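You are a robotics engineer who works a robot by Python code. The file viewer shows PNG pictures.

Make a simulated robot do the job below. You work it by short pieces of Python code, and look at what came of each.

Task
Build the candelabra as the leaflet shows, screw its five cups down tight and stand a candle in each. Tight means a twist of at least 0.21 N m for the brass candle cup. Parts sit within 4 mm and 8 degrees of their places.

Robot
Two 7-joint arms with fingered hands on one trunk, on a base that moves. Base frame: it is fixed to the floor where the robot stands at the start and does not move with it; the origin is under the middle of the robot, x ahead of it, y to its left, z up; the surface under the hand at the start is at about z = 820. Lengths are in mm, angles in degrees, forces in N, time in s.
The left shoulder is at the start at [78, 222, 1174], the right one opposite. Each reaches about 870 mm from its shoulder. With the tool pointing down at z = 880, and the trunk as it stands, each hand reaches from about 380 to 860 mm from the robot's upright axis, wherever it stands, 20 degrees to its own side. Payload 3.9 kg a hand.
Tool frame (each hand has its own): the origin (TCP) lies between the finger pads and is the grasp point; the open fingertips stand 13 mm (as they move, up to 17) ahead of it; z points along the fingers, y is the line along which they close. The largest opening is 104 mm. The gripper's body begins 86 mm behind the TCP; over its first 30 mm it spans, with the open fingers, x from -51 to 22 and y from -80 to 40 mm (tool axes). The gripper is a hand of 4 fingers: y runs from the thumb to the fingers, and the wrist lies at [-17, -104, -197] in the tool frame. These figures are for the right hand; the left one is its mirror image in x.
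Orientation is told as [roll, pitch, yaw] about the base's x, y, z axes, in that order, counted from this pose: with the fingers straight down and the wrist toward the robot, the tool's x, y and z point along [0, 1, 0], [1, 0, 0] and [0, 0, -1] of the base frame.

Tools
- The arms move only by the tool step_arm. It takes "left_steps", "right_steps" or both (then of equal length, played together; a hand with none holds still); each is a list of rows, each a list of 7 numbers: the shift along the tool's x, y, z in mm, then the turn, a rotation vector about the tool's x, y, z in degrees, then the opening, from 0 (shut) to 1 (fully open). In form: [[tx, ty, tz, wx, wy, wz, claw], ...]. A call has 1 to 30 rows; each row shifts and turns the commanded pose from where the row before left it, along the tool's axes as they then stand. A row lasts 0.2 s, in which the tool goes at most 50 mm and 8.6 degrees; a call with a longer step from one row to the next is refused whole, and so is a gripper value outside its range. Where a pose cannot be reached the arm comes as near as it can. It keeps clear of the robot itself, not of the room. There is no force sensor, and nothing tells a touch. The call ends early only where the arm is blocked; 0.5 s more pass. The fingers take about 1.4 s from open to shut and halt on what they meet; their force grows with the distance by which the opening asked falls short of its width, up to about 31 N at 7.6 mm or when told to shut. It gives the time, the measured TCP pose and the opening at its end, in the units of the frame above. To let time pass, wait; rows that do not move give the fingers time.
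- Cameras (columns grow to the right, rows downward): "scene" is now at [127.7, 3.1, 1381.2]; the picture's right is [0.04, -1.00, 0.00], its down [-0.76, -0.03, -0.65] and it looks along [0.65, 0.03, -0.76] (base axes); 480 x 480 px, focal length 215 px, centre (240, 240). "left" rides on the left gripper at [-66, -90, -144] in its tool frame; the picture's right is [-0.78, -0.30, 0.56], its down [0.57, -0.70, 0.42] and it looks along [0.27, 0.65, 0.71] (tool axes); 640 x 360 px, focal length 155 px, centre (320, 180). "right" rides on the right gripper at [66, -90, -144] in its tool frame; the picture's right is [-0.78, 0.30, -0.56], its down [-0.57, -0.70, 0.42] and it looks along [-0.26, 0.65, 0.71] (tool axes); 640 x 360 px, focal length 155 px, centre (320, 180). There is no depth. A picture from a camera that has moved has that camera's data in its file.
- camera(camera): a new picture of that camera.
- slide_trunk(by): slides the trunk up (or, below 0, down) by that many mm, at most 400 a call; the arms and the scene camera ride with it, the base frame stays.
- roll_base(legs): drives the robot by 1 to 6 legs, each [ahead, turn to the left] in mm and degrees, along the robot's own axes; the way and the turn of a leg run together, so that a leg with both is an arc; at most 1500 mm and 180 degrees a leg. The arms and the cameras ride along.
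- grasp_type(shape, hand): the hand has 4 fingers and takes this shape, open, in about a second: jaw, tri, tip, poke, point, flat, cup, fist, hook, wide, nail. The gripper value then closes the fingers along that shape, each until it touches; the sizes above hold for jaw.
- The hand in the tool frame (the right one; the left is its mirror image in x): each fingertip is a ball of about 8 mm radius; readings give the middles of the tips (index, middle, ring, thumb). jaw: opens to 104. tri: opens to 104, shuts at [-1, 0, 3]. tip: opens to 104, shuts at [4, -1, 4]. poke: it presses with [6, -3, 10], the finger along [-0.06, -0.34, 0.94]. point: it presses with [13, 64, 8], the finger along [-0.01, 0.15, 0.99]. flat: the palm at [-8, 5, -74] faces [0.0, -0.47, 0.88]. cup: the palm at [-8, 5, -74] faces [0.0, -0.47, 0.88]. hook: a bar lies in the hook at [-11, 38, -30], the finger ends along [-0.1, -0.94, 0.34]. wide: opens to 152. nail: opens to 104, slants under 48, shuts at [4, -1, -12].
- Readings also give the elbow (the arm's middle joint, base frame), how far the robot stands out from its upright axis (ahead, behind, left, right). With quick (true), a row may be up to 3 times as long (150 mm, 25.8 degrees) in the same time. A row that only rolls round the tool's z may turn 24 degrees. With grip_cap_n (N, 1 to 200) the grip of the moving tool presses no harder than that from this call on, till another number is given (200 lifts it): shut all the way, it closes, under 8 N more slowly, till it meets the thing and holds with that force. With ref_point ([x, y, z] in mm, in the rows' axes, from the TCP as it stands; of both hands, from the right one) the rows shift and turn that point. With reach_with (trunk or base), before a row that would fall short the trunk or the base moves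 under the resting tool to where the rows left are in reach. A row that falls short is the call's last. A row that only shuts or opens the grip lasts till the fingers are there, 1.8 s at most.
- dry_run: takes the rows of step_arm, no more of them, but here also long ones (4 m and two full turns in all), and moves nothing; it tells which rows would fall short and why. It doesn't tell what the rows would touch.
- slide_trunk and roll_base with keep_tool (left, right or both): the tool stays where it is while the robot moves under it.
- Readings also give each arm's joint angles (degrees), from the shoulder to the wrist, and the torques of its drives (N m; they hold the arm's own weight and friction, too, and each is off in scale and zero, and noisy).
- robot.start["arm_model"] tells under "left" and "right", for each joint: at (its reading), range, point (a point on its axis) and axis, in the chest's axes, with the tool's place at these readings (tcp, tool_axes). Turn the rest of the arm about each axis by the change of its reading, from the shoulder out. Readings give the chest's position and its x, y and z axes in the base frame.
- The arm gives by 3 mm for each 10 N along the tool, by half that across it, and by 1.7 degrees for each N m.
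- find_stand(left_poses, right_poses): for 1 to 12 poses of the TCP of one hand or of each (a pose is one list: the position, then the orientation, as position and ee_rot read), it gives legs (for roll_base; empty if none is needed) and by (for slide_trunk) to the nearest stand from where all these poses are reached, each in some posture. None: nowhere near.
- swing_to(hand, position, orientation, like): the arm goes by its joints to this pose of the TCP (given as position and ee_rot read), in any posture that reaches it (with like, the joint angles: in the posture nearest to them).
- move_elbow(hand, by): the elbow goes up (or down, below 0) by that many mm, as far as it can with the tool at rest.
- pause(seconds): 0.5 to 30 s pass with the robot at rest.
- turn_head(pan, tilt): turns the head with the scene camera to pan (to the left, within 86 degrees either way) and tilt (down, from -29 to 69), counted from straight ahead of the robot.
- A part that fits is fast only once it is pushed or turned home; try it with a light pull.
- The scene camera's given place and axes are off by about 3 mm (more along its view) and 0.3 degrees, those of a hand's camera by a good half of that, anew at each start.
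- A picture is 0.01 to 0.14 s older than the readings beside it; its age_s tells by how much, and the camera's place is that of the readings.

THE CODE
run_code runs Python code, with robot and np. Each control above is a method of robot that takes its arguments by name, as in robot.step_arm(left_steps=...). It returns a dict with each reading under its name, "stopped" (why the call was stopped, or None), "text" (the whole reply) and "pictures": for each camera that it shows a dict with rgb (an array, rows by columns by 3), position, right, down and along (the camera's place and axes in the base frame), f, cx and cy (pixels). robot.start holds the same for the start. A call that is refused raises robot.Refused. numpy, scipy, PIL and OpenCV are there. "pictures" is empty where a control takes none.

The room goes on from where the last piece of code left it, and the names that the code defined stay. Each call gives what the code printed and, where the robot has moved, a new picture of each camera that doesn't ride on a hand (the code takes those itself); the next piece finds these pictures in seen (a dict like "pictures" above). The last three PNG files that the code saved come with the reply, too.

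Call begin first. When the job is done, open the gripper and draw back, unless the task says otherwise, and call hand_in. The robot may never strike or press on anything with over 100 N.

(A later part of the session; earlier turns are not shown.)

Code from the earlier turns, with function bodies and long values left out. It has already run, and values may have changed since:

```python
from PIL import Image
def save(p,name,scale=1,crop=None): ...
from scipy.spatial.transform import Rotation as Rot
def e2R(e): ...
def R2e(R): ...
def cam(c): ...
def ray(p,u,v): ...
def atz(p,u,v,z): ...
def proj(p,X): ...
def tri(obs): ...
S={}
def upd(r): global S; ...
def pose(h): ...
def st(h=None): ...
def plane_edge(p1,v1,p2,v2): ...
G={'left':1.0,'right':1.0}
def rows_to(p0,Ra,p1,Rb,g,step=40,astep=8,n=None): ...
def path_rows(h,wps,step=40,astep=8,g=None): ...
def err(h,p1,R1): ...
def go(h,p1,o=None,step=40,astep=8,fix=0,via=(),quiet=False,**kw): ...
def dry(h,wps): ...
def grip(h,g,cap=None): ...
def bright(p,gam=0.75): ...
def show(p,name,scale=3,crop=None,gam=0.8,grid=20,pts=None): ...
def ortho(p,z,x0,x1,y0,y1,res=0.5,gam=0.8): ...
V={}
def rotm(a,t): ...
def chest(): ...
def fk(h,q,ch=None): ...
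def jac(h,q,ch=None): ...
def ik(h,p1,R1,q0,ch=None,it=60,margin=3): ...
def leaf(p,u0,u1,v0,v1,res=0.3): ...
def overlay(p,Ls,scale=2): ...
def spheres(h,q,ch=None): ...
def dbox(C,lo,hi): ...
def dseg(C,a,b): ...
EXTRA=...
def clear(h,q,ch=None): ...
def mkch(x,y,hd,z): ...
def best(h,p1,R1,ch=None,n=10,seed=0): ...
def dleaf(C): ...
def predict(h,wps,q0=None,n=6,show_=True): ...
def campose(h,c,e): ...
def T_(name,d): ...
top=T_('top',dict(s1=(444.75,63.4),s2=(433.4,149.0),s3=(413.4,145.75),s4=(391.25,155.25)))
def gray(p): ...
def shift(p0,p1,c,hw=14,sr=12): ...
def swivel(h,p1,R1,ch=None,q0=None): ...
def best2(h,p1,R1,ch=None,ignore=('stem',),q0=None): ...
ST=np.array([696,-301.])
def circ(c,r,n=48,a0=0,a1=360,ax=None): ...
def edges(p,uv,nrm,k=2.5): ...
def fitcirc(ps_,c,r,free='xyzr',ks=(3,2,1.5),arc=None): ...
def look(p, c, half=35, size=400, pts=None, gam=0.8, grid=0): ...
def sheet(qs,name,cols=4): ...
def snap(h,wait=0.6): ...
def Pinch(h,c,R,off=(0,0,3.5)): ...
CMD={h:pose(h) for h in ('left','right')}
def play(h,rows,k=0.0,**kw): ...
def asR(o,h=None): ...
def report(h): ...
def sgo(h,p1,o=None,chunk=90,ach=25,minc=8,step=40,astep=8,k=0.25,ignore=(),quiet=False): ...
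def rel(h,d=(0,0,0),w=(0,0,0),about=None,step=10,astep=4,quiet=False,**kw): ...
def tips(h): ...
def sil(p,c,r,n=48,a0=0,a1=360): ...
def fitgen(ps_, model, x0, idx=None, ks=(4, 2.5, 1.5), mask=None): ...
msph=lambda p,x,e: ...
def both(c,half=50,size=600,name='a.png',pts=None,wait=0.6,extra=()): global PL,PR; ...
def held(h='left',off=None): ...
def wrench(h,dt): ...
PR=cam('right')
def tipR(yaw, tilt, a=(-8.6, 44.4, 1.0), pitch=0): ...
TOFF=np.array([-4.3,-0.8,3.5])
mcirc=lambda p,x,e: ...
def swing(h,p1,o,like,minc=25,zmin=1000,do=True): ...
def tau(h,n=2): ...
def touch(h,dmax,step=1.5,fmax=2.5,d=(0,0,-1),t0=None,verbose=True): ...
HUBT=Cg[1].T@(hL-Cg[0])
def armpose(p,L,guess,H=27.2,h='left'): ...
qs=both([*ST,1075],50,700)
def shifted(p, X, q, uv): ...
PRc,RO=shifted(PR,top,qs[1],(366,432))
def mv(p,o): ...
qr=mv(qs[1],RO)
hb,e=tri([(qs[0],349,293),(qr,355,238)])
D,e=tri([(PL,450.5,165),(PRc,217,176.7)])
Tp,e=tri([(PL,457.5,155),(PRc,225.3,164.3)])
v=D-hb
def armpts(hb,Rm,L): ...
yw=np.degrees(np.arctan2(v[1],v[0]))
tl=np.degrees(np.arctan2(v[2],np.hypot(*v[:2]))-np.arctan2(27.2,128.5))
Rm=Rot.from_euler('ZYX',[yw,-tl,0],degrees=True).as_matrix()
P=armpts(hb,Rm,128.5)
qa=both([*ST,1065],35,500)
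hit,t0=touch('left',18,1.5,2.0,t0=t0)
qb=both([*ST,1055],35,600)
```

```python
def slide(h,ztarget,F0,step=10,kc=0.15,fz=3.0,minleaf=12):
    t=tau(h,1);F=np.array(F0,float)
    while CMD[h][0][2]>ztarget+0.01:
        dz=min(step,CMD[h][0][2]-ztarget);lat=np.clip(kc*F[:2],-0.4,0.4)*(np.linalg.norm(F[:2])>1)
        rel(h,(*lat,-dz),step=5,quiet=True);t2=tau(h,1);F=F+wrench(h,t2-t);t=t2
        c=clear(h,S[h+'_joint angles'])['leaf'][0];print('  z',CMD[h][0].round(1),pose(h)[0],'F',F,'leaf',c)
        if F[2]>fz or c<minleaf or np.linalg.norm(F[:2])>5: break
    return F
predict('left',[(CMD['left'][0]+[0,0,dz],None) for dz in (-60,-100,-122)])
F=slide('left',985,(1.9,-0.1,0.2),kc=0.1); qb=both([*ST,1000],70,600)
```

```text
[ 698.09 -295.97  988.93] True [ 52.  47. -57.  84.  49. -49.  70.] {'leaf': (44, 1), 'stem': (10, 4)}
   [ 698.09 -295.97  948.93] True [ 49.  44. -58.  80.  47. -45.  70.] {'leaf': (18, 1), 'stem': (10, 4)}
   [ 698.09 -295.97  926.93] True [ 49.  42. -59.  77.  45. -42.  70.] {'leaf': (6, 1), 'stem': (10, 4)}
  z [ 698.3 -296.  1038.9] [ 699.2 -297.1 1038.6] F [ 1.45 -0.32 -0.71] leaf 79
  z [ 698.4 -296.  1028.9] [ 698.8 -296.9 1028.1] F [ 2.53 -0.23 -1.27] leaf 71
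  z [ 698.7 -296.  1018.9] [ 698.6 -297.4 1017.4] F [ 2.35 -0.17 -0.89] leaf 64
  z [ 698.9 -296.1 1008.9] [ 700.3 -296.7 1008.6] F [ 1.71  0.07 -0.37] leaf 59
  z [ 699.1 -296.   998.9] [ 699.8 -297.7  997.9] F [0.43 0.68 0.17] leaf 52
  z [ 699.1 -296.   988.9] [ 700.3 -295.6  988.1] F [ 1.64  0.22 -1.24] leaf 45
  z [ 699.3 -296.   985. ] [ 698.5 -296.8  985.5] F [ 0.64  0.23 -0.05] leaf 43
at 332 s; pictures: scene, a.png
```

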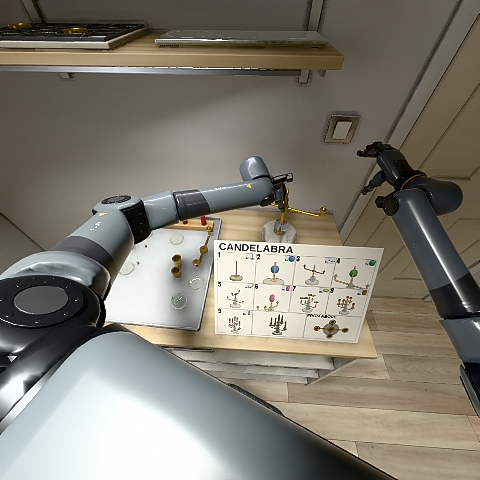

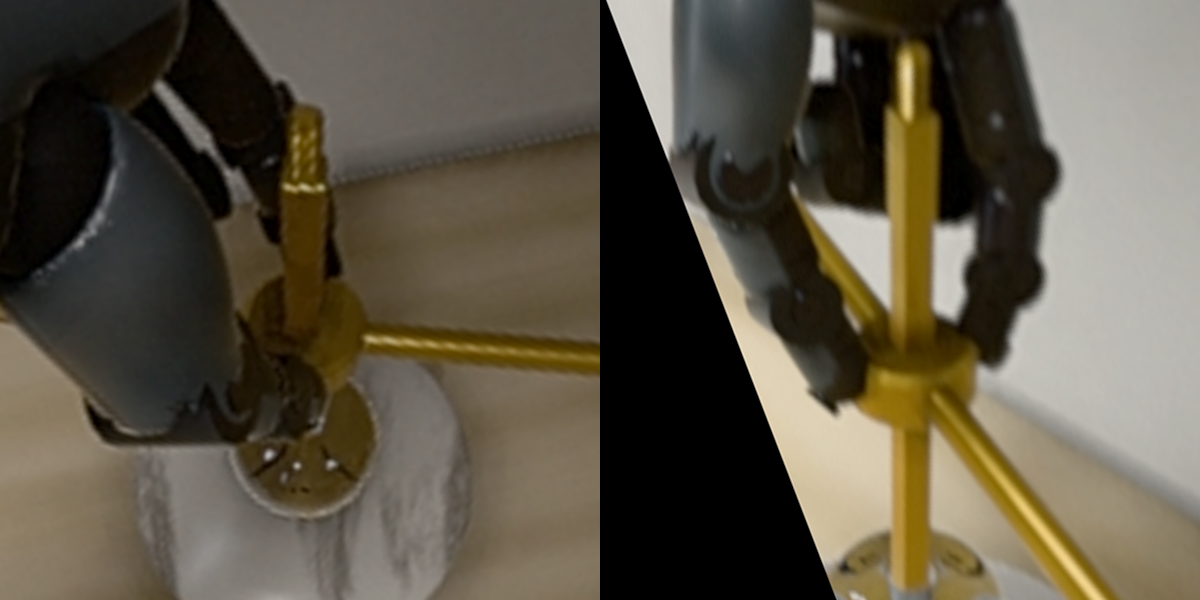

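```python
r=upd(robot.move_elbow(hand='left',by=40)); report('left'); print(S['chest position'])
predict('left',[(CMD['left'][0]+[0,0,dz],None) for dz in (-60,)])
F=slide('left',936,(0,0,0),kc=0.1)
hit,t0=touch('left',16,1.5,4.0); qb=both([*ST,925],60,600)
```

```text
left cmd [ 699.25 -296.03  985.  ] [-24.7    3.48 -10.96] cmd-meas [ 0.75  0.77 -0.4 ] [-0.32 -0.06 -0.24] w 19.6 q [ 60.  51. -71.  84.  54. -41.  78.] {'stem': (9, 4)}
[-22.8, -159.3, 1290.3]
   [ 699.25 -296.03  925.  ] True [ 56.  46. -73.  77.  49. -35.  78.] {'leaf': (21, 1), 'stem': (10, 4)}
  z [ 699.3 -296.   975. ] [ 700.  -296.7  974.9] F [ 0.24 -1.17 -0.18] leaf 52
  z [ 699.3 -296.1  965. ] [ 699.6 -297.1  964.7] F [ 0.94 -0.61 -1.11] leaf 45
  z [ 699.4 -296.2  955. ] [ 699.7 -297.9  954.8] F [1.14 0.12 0.37] leaf 39
  z [ 699.5 -296.2  945. ] [ 698.7 -297.2  946. ] F [ 1.84 -2.51 -0.46] leaf 32
  z [ 699.7 -296.4  936. ] [ 699.5 -296.5  936.4] F [ 1.15 -1.09 -0.07] leaf 28
  z 934.5 934.7 F [-0.26  0.31  0.25]
  z 933.0 934.3 F [ 0.01 -0.03 -0.11]
  z 931.5 932.3 F [ 0.96 -0.44 -0.71]
  z 930.0 929.8 F [ 0.84 -0.19 -0.98]
  z 928.5 929.0 F [-0.6   0.48  0.35]
  z 927.0 927.0 F [-0.39  0.46  0.3 ]
  z 925.5 925.8 F [-0.38  0.54  0.45]
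  z 924.0 924.3 F [-0.12  0.05  0.29]
  z 922.5 924.0 F [ 1.15 -0.3   3.64]
  z 921.0 923.8 F [0.65 0.43 6.58]
at 357 s; pictures: scene, a.png
```

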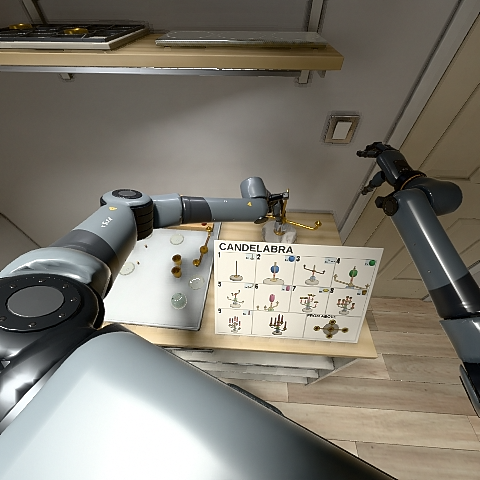

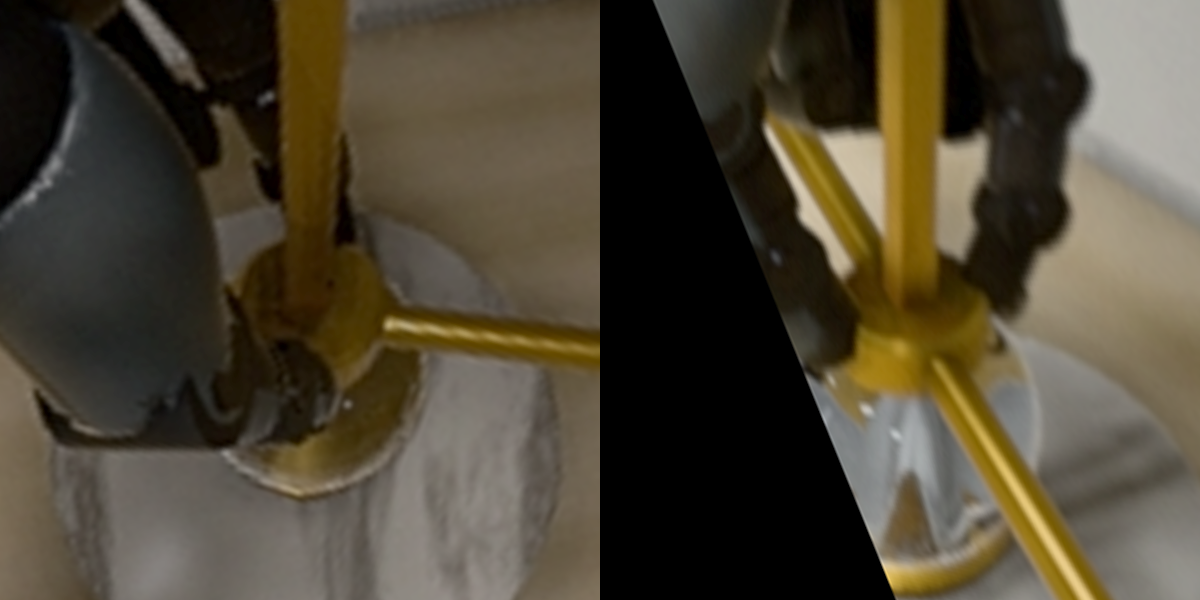

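```python
rel('left',(0,0,2.5),quiet=True); grip('left',0.5)
p,R=CMD['left']; rel('left',-R[:,2]*90,step=20)
sgo('left',[700,-180,1070],[-15,0,-15]); V['c2']=snap('left'); PR=cam('right')
sheet([look(V['c2'],[*ST,930],150,700),look(PR,[*ST,950],150,700)],'a.png',2)
upd(robot.move_elbow(hand='left',by=-90))
upd(robot.grasp_type(shape='tri',hand='left')); G['left']=1
sgo('left',[600,60,1060],[-15,0,-20],quiet=True)
sgo('left',[460,110,960],[-15,0,-30]); V['g2']=snap('left')
sgo('left',[420,75,935],[-25,0,-30]); V['g3']=snap('left')
x=fitgen([V[k] for k in ('g2','g3','l3','a8','b1')],msph,[378,40,853,24.5],ks=(6,4,2.5,1.5));print(x)
sheet([look(V[k],x[:3],45,400,sil(V[k],x[:3],x[3])) for k in ('g2','g3','l3','a8','b1')],'b.png',5)
```

```text
left w 52.5 [[-10.0, 32.6, 3.6], [11.3, -3.0, -45.4], [30.4, -7.5, -54.2], [0.9, -35.7, 3.6]]
left cmd [ 711.7  -260.46 1005.11] [-24.7    3.48 -10.96] cmd-meas [1.   1.04 0.91] [-0.3   0.04 -0.34] w 52.5 q [ 61.  57. -71.  87.  60. -40.  73.] {}
left cmd [ 699.87 -180.25 1069.95] [-15.03   0.02 -14.92] cmd-meas [0.37 0.75 0.15] [ 0.05 -0.09 -0.23] w 52.5 q [ 62.  73. -68. 101.  63. -46.  65.] {}
left cmd [459.85 110.2  959.8 ] [-15.05   0.05 -30.  ] cmd-meas [ 0.45 -0.6   0.6 ] [ 0.05 -0.2  -0.  ] w 101.3 q [-53.  63.  30. 128.  86. -44.  -4.] {}
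left cmd [420.25  74.78 935.18] [-24.98   0.05 -30.  ] cmd-meas [-0.75  0.68 -0.52] [-0.14 -0.09  0.  ] w 101.3 q [-53.  59.  25. 130.  92. -44.  -7.] {}
[377.9   38.85 851.64  23.21]
at 373 s; pictures: scene, a.png, b.png
```

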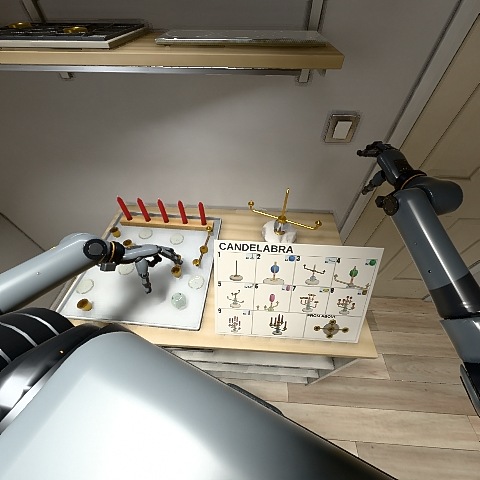

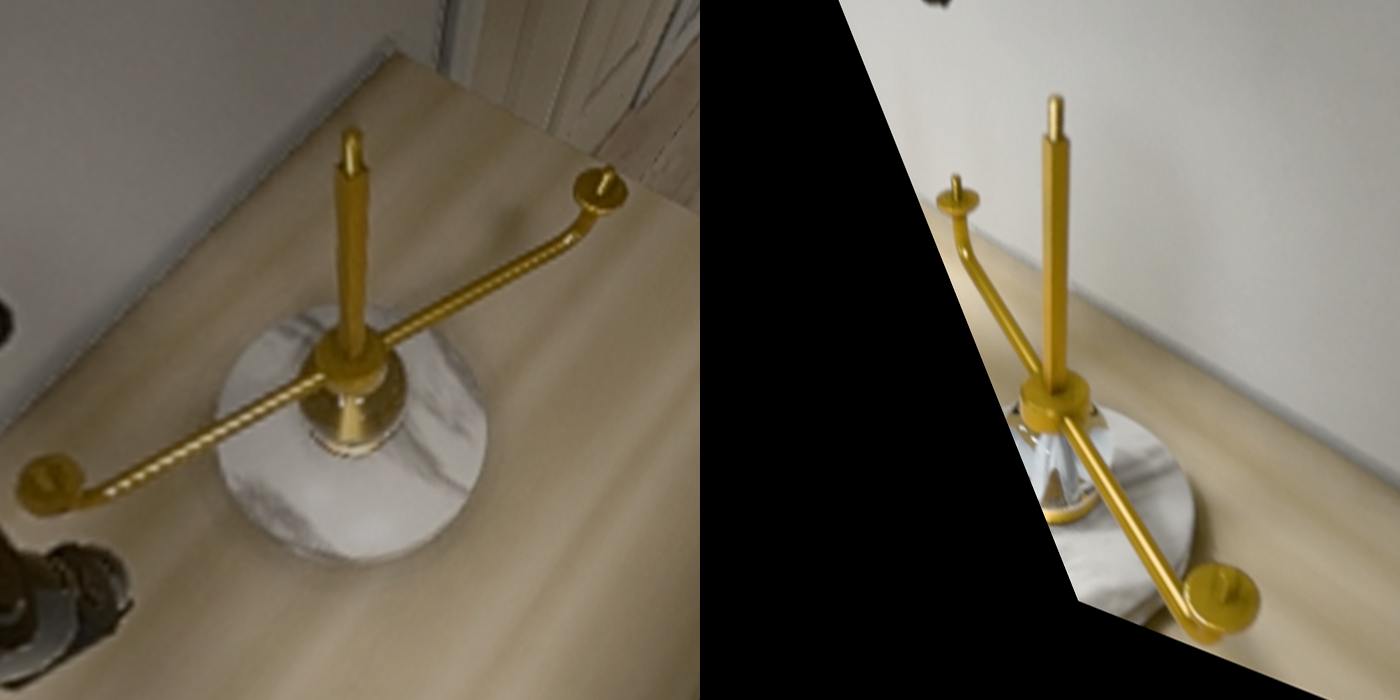

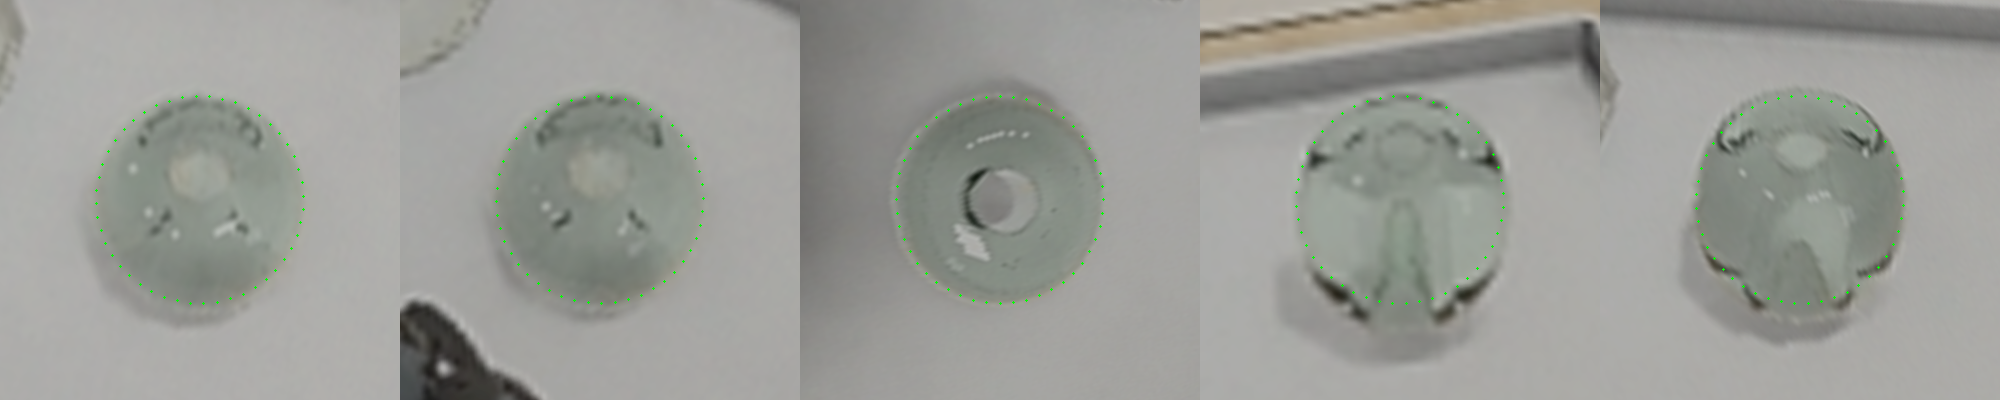

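```python
GREEN=np.array([377.7,39.0,852.0]); Rg=e2R((-25,0,-30)); pg=Pinch('left',GREEN,Rg,(0.5,0,4.0))
grip('left',0.72,cap=14)
sgo('left',pg+[0,0,55],Rg,quiet=True); sgo('left',pg+[0,0,15],Rg,step=12,k=0.4,quiet=True); rel('left',(0,0,-15),step=6); V['g4']=snap('left')
grip('left',0.52); grip('left',0.0,cap=14); V['g5']=snap('left')
rel('left',(0,0,30),step=8); V['g6']=snap('left'); print(S['left_fingertips'])
sheet([look(V[k],GREEN+[0,0,dz],55,500,sil(V[k],GREEN+[0,0,dz],23.2)) for k,dz in (('g4',0),('g5',0),('g6',30))],'a.png',3)
```

```text
left w 75.7 [[-11.4, 45.2, 4.3], [11.0, 44.6, 3.3], [30.4, -7.5, -54.2], [-0.3, -44.5, 2.8]]
left cmd [378.27  40.16 855.82] [-25.08   0.04 -30.  ] cmd-meas [ 0.67 -0.24  0.42] [ 0.07 -0.11 -0.  ] w 72.1 q [-50.  55.   7. 128.  79. -34.  -8.] {}
left w 52.4 [[-10.1, 34.0, 3.6], [11.0, 34.1, 4.4], [30.4, -7.5, -54.2], [-0.2, -35.3, 2.7]]
left w 39.9 [[-8.9, 26.6, 4.8], [11.1, 27.2, 3.1], [30.2, -7.2, -55.9], [-0.6, -27.5, 3.7]]
left cmd [378.27  40.16 885.82] [-25.08   0.04 -30.  ] cmd-meas [ 0.87 -0.24  1.22] [ 0.07 -0.11 -0.  ] w 37.8 q [-54.  56.  12. 132.  80. -35.  -5.] {}
[[-8.9, 26.6, 4.8], [10.7, 27.0, 4.4], [30.1, -3.3, -64.8], [-0.1, -27.5, 2.4]]
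at 383 s; pictures: scene, a.png
```

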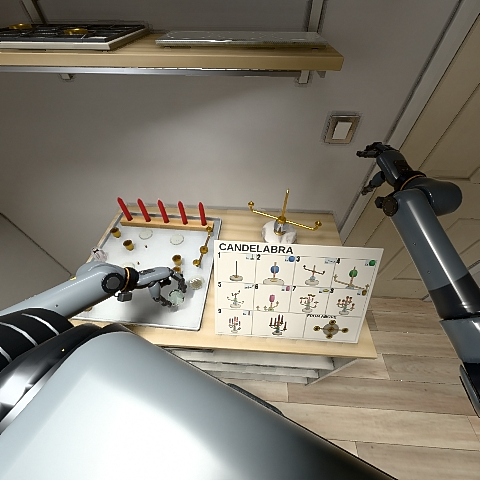

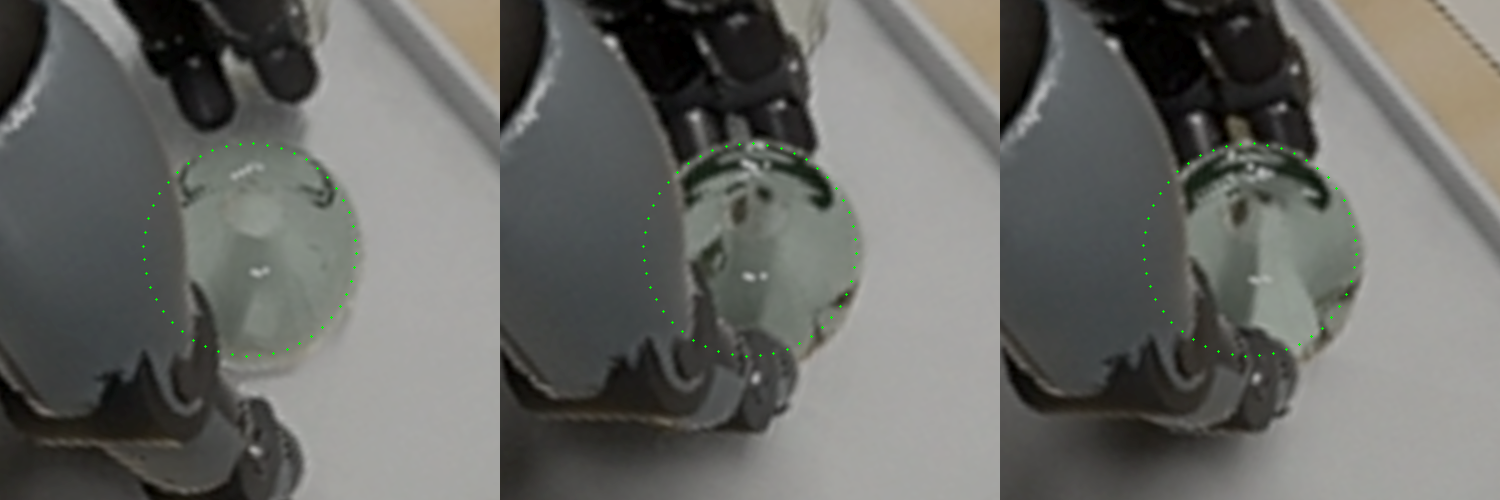

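```python
EXTRA['arms']=[((736,-179,919),(736,-179,968),13),((656,-423,919),(656,-423,968),13),((736,-179,919),(656,-423,919),5)]
OFF=np.array([-0.3,-0.5,4.8])
sgo('left',[400,60,940],None,quiet=True,step=30); sgo('left',[540,80,1050],None,quiet=True,step=30); sgo('left',[670,-160,1120],None,step=30)
r=upd(robot.move_elbow(hand='left',by=60))
Rp=e2R((-25,0,-30))
sgo('left',Pinch('left',[*ST,1062+26+10],Rp,OFF),Rp,step=20)
qs=both([*ST,1075],50,700,pts=lambda p:[sil(p,held(),23.2),top])
predict('left',[(CMD['left'][0]+[0,0,-148],None)])
```

```text
left cmd [ 670.1  -160.03 1119.9 ] [-25.12  -0.03 -30.09] cmd-meas [-0.3   0.07  0.3 ] [0.01 0.07 0.11] w 37.1 q [ 38.  67. -27. 101.  82. -59.  31.] {'shelf': (39, 3)}
left cmd [ 697.94 -299.44 1101.97] [-24.95   0.02 -30.03] cmd-meas [-1.06  0.56  0.77] [-0.17  0.01  0.08] w 36.9 q [ 64.  54. -56.  85.  78. -49.  41.] {}
   [ 697.94 -299.44  953.97] True [ 55.  46. -62.  74.  73. -36.  36.] {'leaf': (53, 1), 'stem': (7, 4), 'arms': (47, 4)}
at 396 s; pictures: scene, a.png
```

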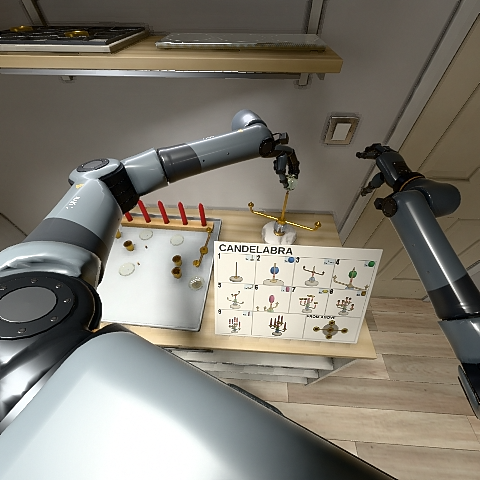

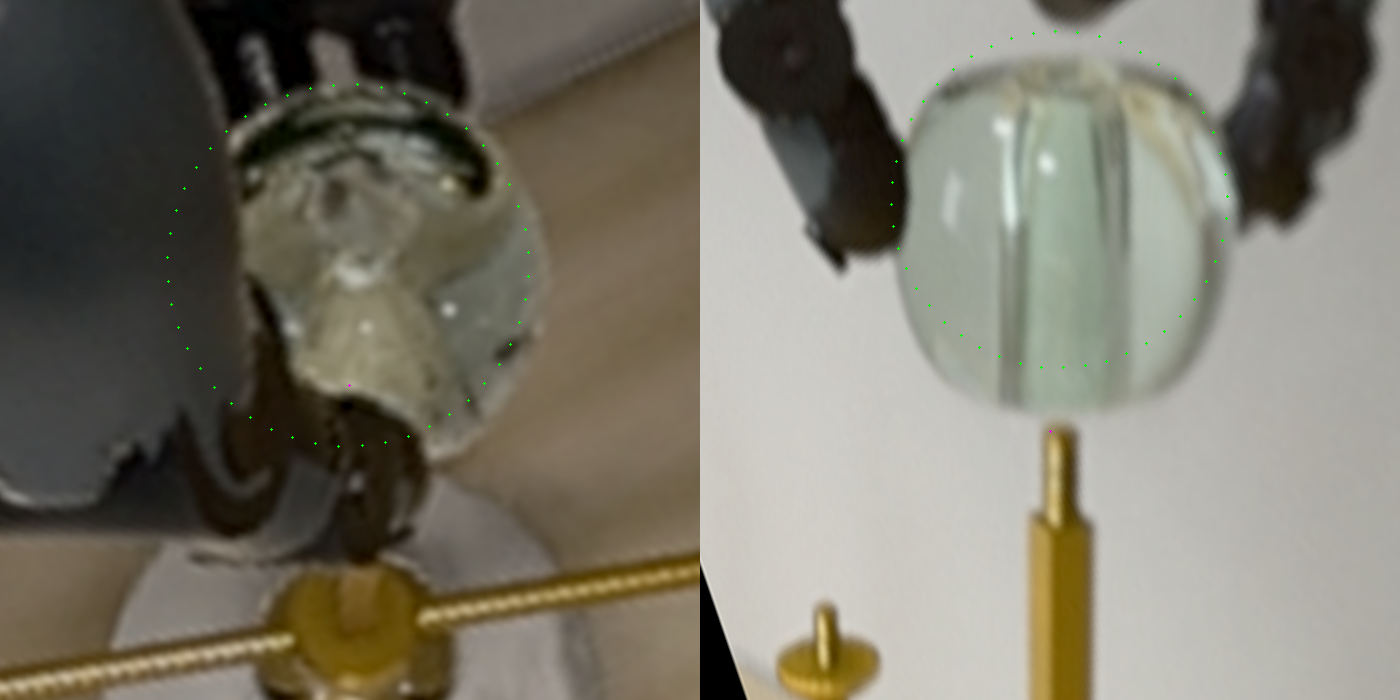

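```python
rel('left',(0.4,1.2,-2),quiet=True)
F=slide('left',1070,(0,0,0),step=4,kc=0.1,fz=2.5)
if F[2]<2.5: F=slide('left',968,F,step=15,kc=0.1)
if F[2]<2.5: hit,t0=touch('left',16,1.5,4.0)
qb=both([*ST,945],60,600)
```

```text
z [ 698.3 -298.2 1096. ] [ 698.  -299.5 1095.6] F [ 0.49 -0.62 -0.56] leaf 146
  z [ 698.3 -298.2 1092. ] [ 698.4 -298.6 1091.4] F [ 0.61 -0.6  -0.65] leaf 143
  z [ 698.3 -298.2 1088. ] [ 698.1 -299.2 1088.6] F [ 0.75 -0.4  -0.51] leaf 141
  z [ 698.3 -298.2 1084. ] [ 698.6 -297.8 1083.8] F [ 0.29  0.13 -0.06] leaf 138
  z [ 698.3 -298.2 1080. ] [ 699.  -299.5 1080.9] F [ 0.71 -0.39 -0.41] leaf 136
  z [ 698.3 -298.2 1076. ] [ 698.1 -297.8 1076.6] F [ 0.51 -0.67 -0.22] leaf 132
  z [ 698.3 -298.2 1072. ] [ 698.6 -299.  1071.7] F [ 1.07 -1.78 -0.37] leaf 129
  z [ 698.4 -298.4 1070. ] [ 698.4 -298.4 1070. ] F [ 0.54 -0.84 -0.36] leaf 128
  z [ 698.4 -298.4 1055. ] [ 699.8 -298.2 1055.5] F [ 1.06 -1.66  0.69] leaf 118
  z [ 698.6 -298.6 1040. ] [ 698.5 -299.  1039.1] F [ 0.6  -2.53 -0.12] leaf 108
  z [ 698.6 -298.8 1025. ] [ 699.1 -298.8 1025.2] F [ 0.86 -1.19  0.34] leaf 98
  z [ 698.7 -299.  1010. ] [ 698.3 -298.6 1011.1] F [ 1.72 -1.45 -1.98] leaf 87
  z [ 698.9 -299.1  995. ] [ 698.8 -297.9  994.8] F [ 0.63 -1.66  0.43] leaf 79
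  z [ 698.9 -299.3  980. ] [ 699.7 -297.2  980.7] F [ 1.14 -0.99 -1.1 ] leaf 70
  z [ 699.  -299.4  968. ] [ 699. -298.  968.] F [ 1.07 -0.94 -1.22] leaf 62
  z 966.5 966.6 F [-0.02  0.09  0.85]
  z 965.0 964.9 F [ 0.04 -0.56  0.83]
  z 963.5 963.8 F [ 0.52 -0.39  0.17]
  z 962.0 962.1 F [ 0.18 -0.66  0.5 ]
  z 960.5 959.5 F [ 0.19 -0.4   0.66]
  z 959.0 960.2 F [0.13 0.24 0.96]
  z 957.5 959.0 F [0.63 0.05 1.65]
  z 956.0 958.7 F [1.28 0.08 4.15]
at 431 s; pictures: scene, a.png
```

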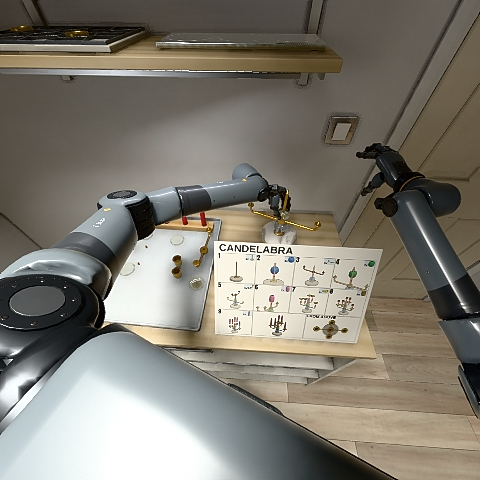

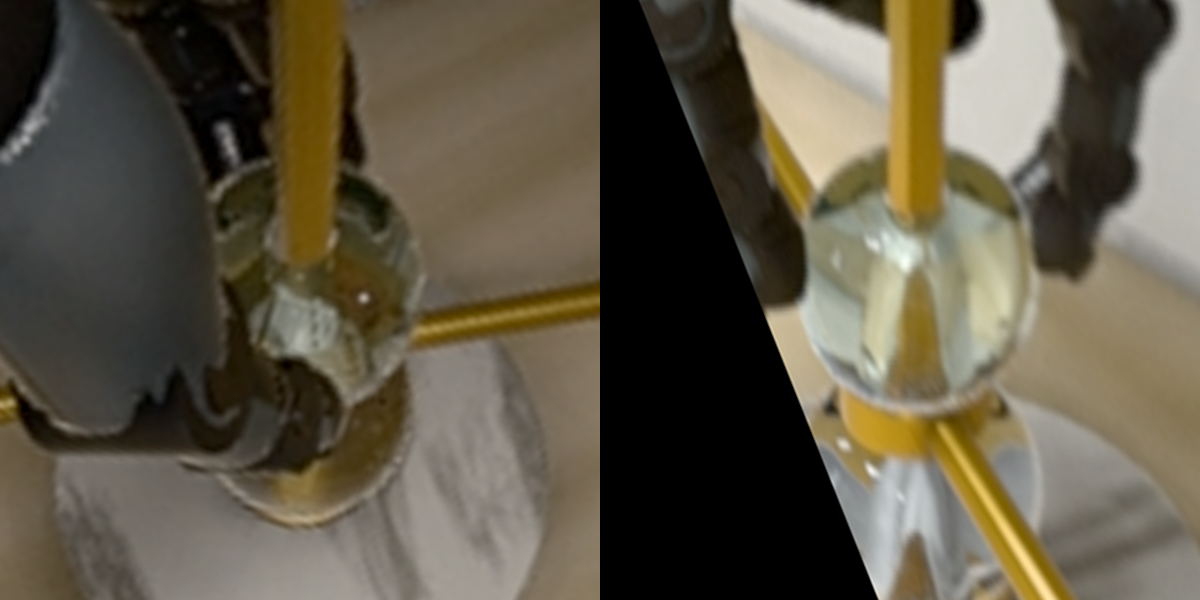

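```python
rel('left',(0,0,2.0),quiet=True); grip('left',0.7)
p,R=CMD['left']; rel('left',-R[:,2]*90,step=20)
sgo('left',[690,-170,1080],[-15,0,-15]); V['c3']=snap('left'); PR=cam('right')
upd(robot.move_elbow(hand='left',by=-80))
upd(robot.grasp_type(shape='tip',hand='left')); G['left']=1
sgo('left',[630,40,1030],[0,0,0],quiet=True)
sgo('left',[630,70,950],[0,0,10]); V['h1']=snap('left')
sgo('left',[600,60,930],[-10,0,25]); V['h2']=snap('left')
hS=fitgen([V[k] for k in ('h1','h2','l2','a1')],mcirc,[597.8,-5.5,841,14.7]);print(hS)
for g in ([517,6,868],[678,-17,868]): print(fitgen([V[k] for k in ('h1','h2','l2','a1')],mcirc,[*g,12],ks=(6,4,2.5,1.5)))
Image.fromarray(np.hstack([ortho(V['h1'],z,470,730,-70,110,0.3) for z in (827,841,868)])).save('b.png')
sheet([look(V['c3'],[*ST,950],150,600),look(PR,[*ST,950],150,600)],'a.png',2)
```

```text
left w 73.3 [[-11.1, 43.9, 4.5], [10.7, 44.0, 3.4], [29.9, -7.3, -54.6], [0.6, -45.2, 3.7]]
left cmd [ 718.07 -266.52 1039.6 ] [-24.95   0.02 -30.03] cmd-meas [ 0.57 -2.32 -0.7 ] [-0.2   0.15 -0.12] w 72.2 q [ 59.  54. -58.  79.  81. -44.  32.] {}
left cmd [ 689.75 -169.88 1080.12] [-14.92  -0.02 -14.95] cmd-meas [ 0.75 -0.38 -0.38] [-0.2   0.13 -0.15] w 72.2 q [ 54.  74. -57. 105.  61. -51.  62.] {}
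left cmd [630.12  70.55 949.82] [-0.03  0.02 10.03] cmd-meas [-0.38 -1.65  0.52] [ 0.09 -0.06 -0.08] w 101.7 q [  0.  79. -25. 113.  32. -58.  77.] {}
left cmd [599.95  60.25 930.05] [-10.02  -0.02  25.  ] cmd-meas [ 0.15 -0.75 -0.15] [0.04 0.1  0.  ] w 101.7 q [ -9.  73. -21. 117.  21. -60.  97.] {}
[597.75  -5.26 840.34  14.3 ]
[516.22   5.63 866.93  11.47]
[680.25 -16.19 866.44  11.46]
at 446 s; pictures: scene, b.png, a.png
```

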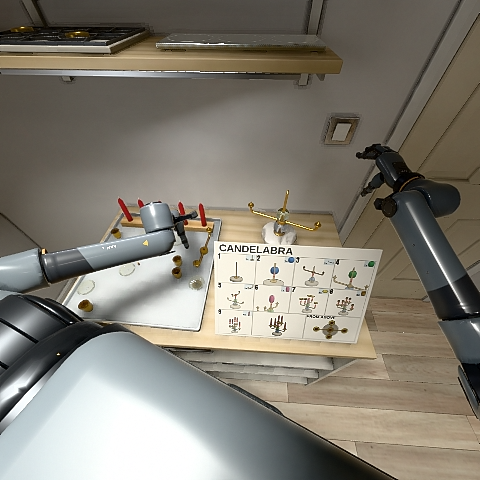

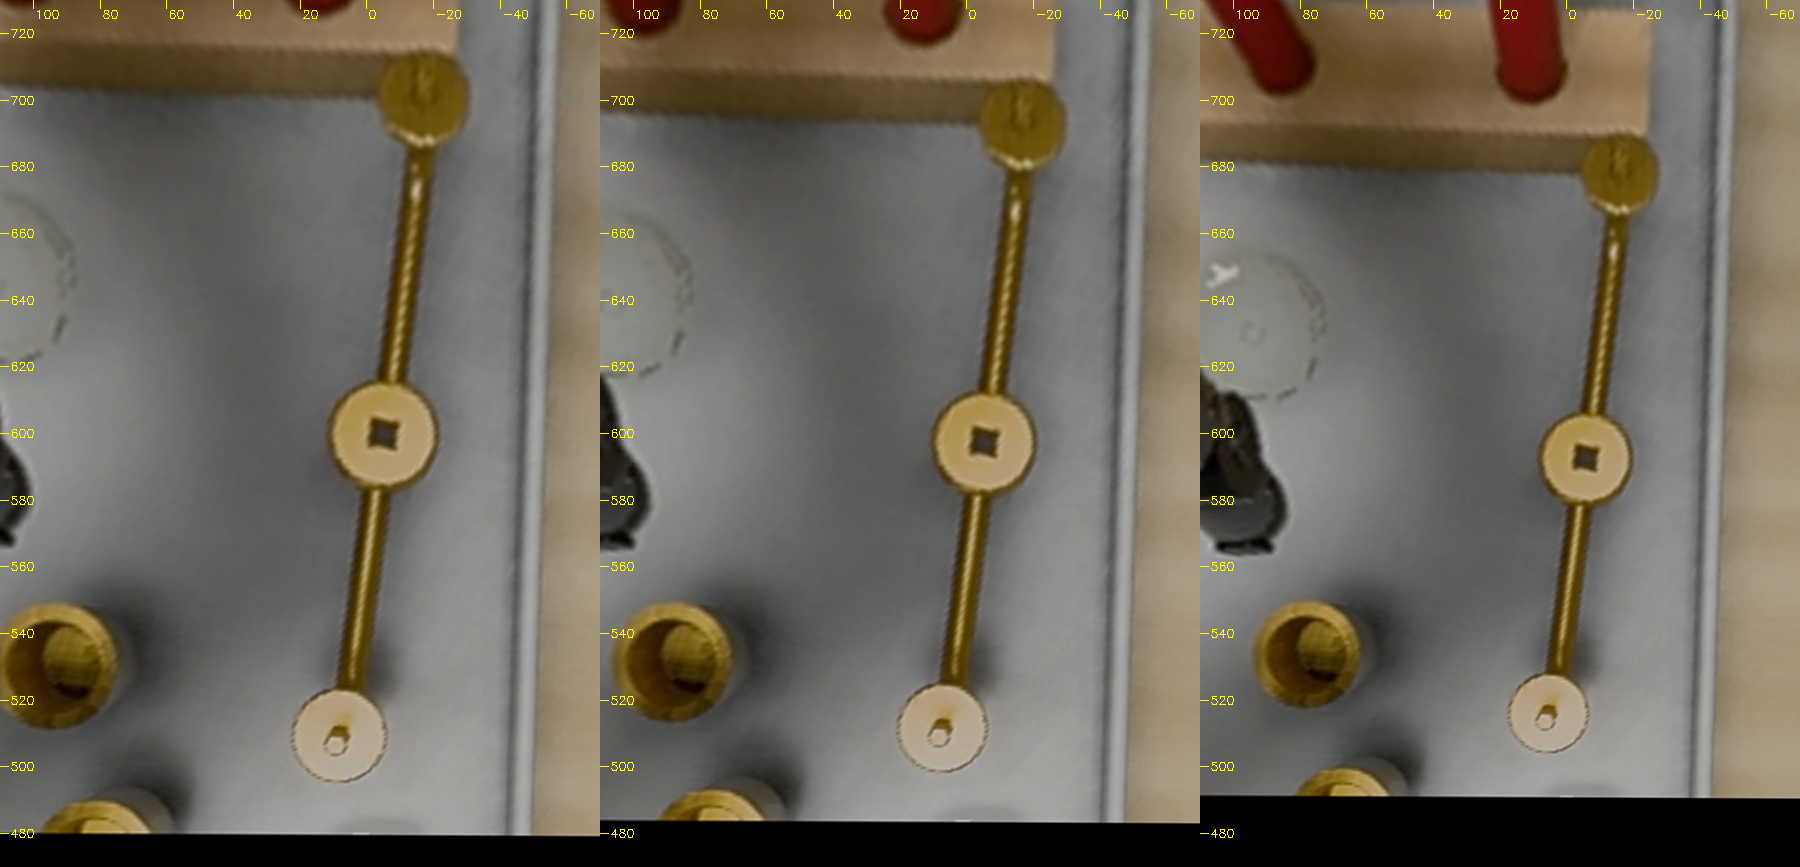

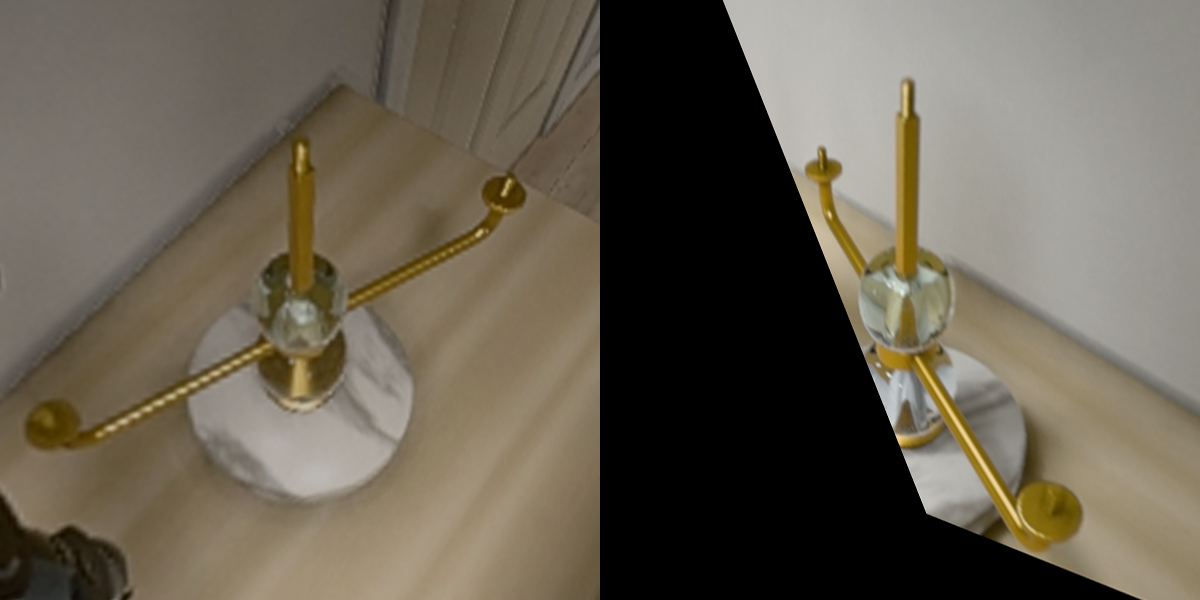

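```python
hS=np.array([597.8,-5.3,840.6]); st('left')
for tilt in (15,20):
  for y in (35,42,50):
    o=[]
    for p1,yy in [(hS,y),((*ST,1085),y-10.4),((*ST,984),y-10.4)]:
        R=tipR(yy,tilt); b=best2('left',Pinch('left',p1,R,HUBT),R,ignore=('stem','table'),q0=np.array(S['left_joint angles']) if p1 is hS else None); o.append((b[1],int(b[2]),b[3].round(0).tolist(),min(b[4],key=lambda k:b[4][k][0])))
    print(tilt,y,o)
```

```text
left [600.2  61.  930.2] [-9.9 -0.3 24.9] w 101.7 q [ -9.1  73.5 -20.9 117.1  20.9 -60.5  96.9] el [ 221.7  278.5 1198.5]
t 445.9 chest [-22.8, -158.3, 1294.3] base [-27.9, -158.1, -21.4]
15 35 [(10, 28, [28.0, 73.0, -72.0, 107.0, 16.0, -67.0, 144.0], 'leaf'), (47, 38, [91.0, 46.0, -97.0, 88.0, 62.0, -76.0, 131.0], 'shelf'), (50, 35, [84.0, 40.0, -102.0, 81.0, 55.0, -69.0, 137.0], 'leaf')]
15 42 [(-4, 24, [28.0, 70.0, -71.0, 107.0, 19.0, -72.0, 147.0], 'leaf'), (47, 27, [83.0, 42.0, -84.0, 84.0, 55.0, -87.0, 132.0], 'shelf'), (50, 31, [83.0, 37.0, -100.0, 78.0, 56.0, -75.0, 140.0], 'leaf')]
15 50 [(-22, 25, [21.0, 63.0, -60.0, 105.0, 18.0, -81.0, 146.0], 'leaf'), (47, 26, [88.0, 39.0, -90.0, 80.0, 62.0, -89.0, 139.0], 'shelf'), (52, 28, [81.0, 33.0, -96.0, 74.0, 58.0, -80.0, 144.0], 'leaf')]
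20 35 [(21, 29, [16.0, 70.0, -60.0, 107.0, 9.0, -64.0, 142.0], 'leaf'), (52, 27, [68.0, 43.0, -67.0, 89.0, 40.0, -87.0, 123.0], 'shelf'), (43, 27, [87.0, 42.0, -109.0, 85.0, 54.0, -62.0, 145.0], 'leaf')]
20 42 [(5, 25, [17.0, 68.0, -60.0, 107.0, 11.0, -70.0, 146.0], 'leaf'), (52, 25, [73.0, 42.0, -73.0, 87.0, 44.0, -89.0, 131.0], 'shelf'), (41, 27, [79.0, 40.0, -97.0, 82.0, 50.0, -73.0, 144.0], 'leaf')]
20 50 [(-14, 28, [11.0, 59.0, -49.0, 104.0, 9.0, -79.0, 144.0], 'leaf'), (53, 27, [84.0, 42.0, -87.0, 85.0, 56.0, -88.0, 143.0], 'shelf'), (41, 23, [78.0, 36.0, -94.0, 78.0, 51.0, -79.0, 148.0], 'leaf')]
at 446 s; pictures: none, as the robot has not moved
```

```python
Rg=tipR(39,25); pg=Pinch('left',[hS[0],hS[1],836],Rg,TOFF)
grip('left',0.42,cap=20)
sgo('left',pg+[0,10,70],Rg)
b=best2('left',pg,Rg,ignore=('table',),q0=np.array(S['left_joint angles'])); print(b[1:4]); predict('left',[(pg,Rg)])
V['h3']=snap('left'); print(fitgen([V['h3']],mcirc,[*hS,14.5],idx=[0,1]))
show(V['h3'],'a.png',4,(200,120,480,330),pts=np.vstack([circ(hS,14.5),tips('left')]))
```

```text
left w 42.4 [[-9.1, 28.6, 3.4], [11.3, -2.7, -46.2], [30.3, -7.8, -54.3], [-0.2, -30.1, 2.6]]
left cmd [594.19   8.97 907.27] [-24.78   3.51  49.46] cmd-meas [ 0.29 -0.33  0.17] [ 0.02 -0.12  0.06] w 42.4 q [ -6.  56. -24. 116.   5. -72. 123.] {'leaf': (23, 2)}
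(23, np.float64(24.008058402228812), array([ 11.33,  68.37, -56.03, 106.82,   4.97, -62.98, 147.99]))
   [594.29  -1.14 837.32] True [ -4.  49. -31. 104.  -3. -66. 127.] {'leaf': (14, 2), 'table': (37, 4)}
[599.33  -4.32 840.6   14.5 ]
at 451 s; pictures: scene, a.png
```

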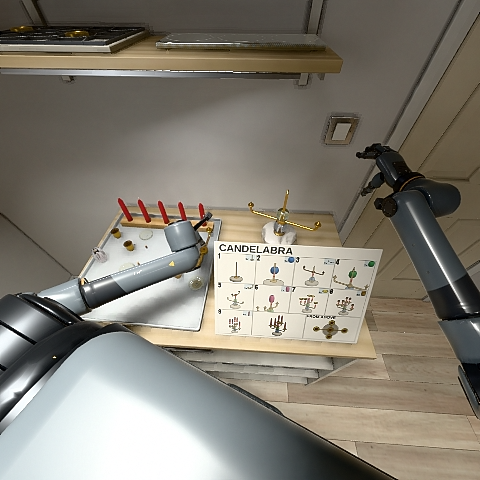

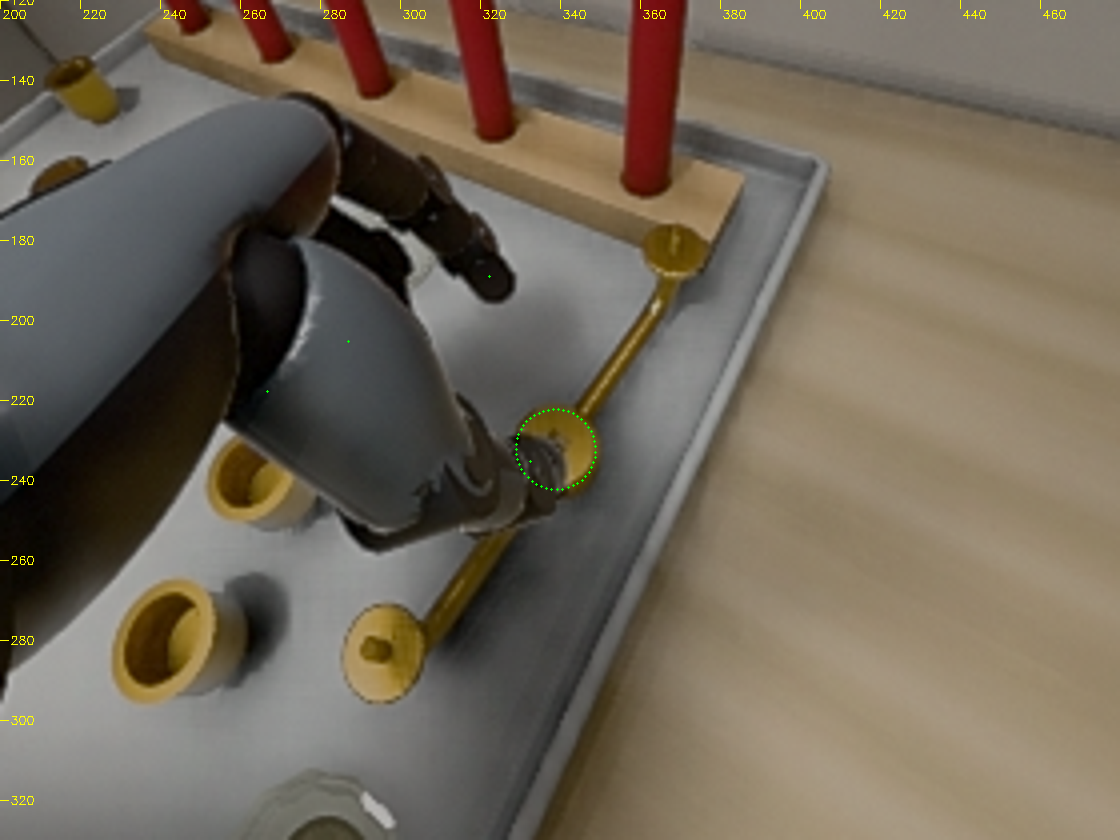

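```python
upd(robot.move_elbow(hand='left',by=35)); report('left')
sgo('left',pg+[0,0,35],Rg,step=15,k=0.4); sgo('left',pg+[0,0,14],Rg,step=8,k=0.4); rel('left',(0,0,-7),step=4,quiet=True)
hit,t0=touch('left',9,1.5,1.8); print(tips('left'))
V['h4']=snap('left'); print(fitgen([V['h4']],mcirc,[*hS,14.5],idx=[0,1])); show(V['h4'],'b.png',5,(240,140,420,300),pts=np.vstack([circ(hS,14.5),tips('left')]))
```

```text
left cmd [594.19   8.97 907.27] [-24.78   3.51  49.46] cmd-meas [-0.11 -0.43  0.57] [ 0.02 -0.12 -0.04] w 42.4 q [ -3.  65. -32. 117.   8. -71. 131.] {'leaf': (30, 3)}
left cmd [593.77  -0.28 872.79] [-24.76   3.49  49.45] cmd-meas [ 0.77 -1.28 -0.71] [-0.03 -0.05  0.05] w 42.4 q [ -1.  60. -36. 111.   4. -69. 133.] {'leaf': (20, 3)}
left cmd [594.49  -1.24 850.79] [-24.72   3.49  49.49] cmd-meas [-0.31  0.16  0.79] [-0.07 -0.1  -0.01] w 42.4 q [ -0.  58. -38. 108.   2. -66. 133.] {'leaf': (20, 3)}
  z 842.3 843.1 F [ 0.23  0.09 -0.2 ]
  z 840.8 840.8 F [ 0.67  0.18 -0.51]
  z 839.3 840.1 F [ 0.45  0.12 -0.18]
  z 837.8 838.5 F [-0.2   0.2   0.26]
  z 836.3 838.1 F [0.26 0.16 2.6 ]
[[621.13  14.61 836.91]
 [571.84  17.17 875.39]
 [552.83  26.71 875.07]
 [576.02 -25.44 837.56]]
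[600.1   -5.08 840.6   14.5 ]
at 463 s; pictures: scene, b.png
```

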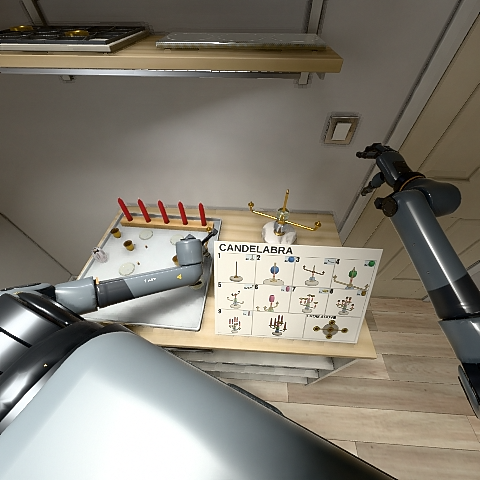

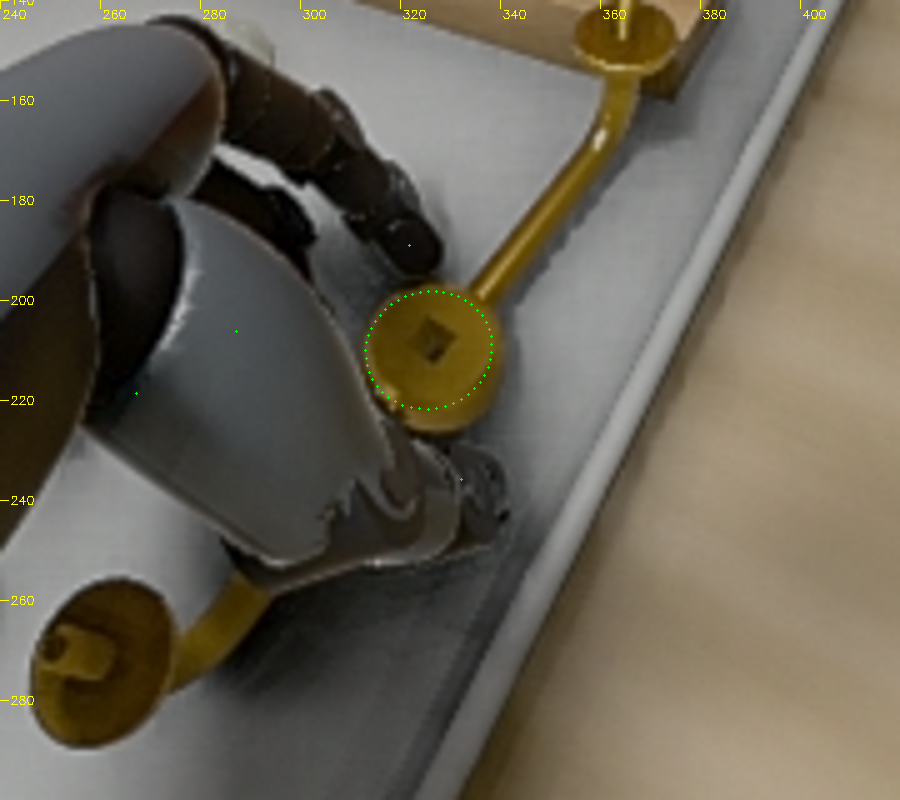

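```python
rel('left',(0,0,2.3),quiet=True)
grip('left',0.34,cap=10); grip('left',0.0,cap=10); V['h5']=snap('left'); grip('left',0.0,cap=20); V['h6']=snap('left'); Cg=CMD['left']
rel('left',(0,0,6),step=3,quiet=True); rel('left',(-8,4,34),step=8); V['h7']=snap('left',1.5); print(S['left_fingertips'])
sheet([show(V[k],None,3.5,(230,125,410,305)) for k in ('h5','h6','h7')],'a.png',3)
```

```text
left w 35.9 [[-9.0, 25.0, 3.8], [11.3, -2.7, -46.2], [30.3, -7.8, -54.3], [-0.1, -26.8, 3.3]]
left w 32.6 [[-9.1, 23.5, 4.1], [10.8, -4.2, -46.8], [30.5, -7.7, -55.7], [0.8, -25.2, 3.6]]
left w 24.6 [[-7.8, 18.2, 3.8], [10.5, -2.8, -56.9], [29.8, -5.3, -64.0], [0.4, -19.9, 1.6]]
left cmd [586.49   2.76 878.59] [-24.72   3.49  49.49] cmd-meas [-1.41  0.36  0.39] [ 0.14 -0.01 -0.02] w 22.2 q [ -3.  61. -34. 114.   4. -69. 133.] {'leaf': (23, 3)}
[[-6.9, 17.8, 4.8], [10.5, -2.8, -56.9], [29.8, -5.3, -64.0], [1.3, -19.0, 1.5]]
at 471 s; pictures: scene, a.png
```

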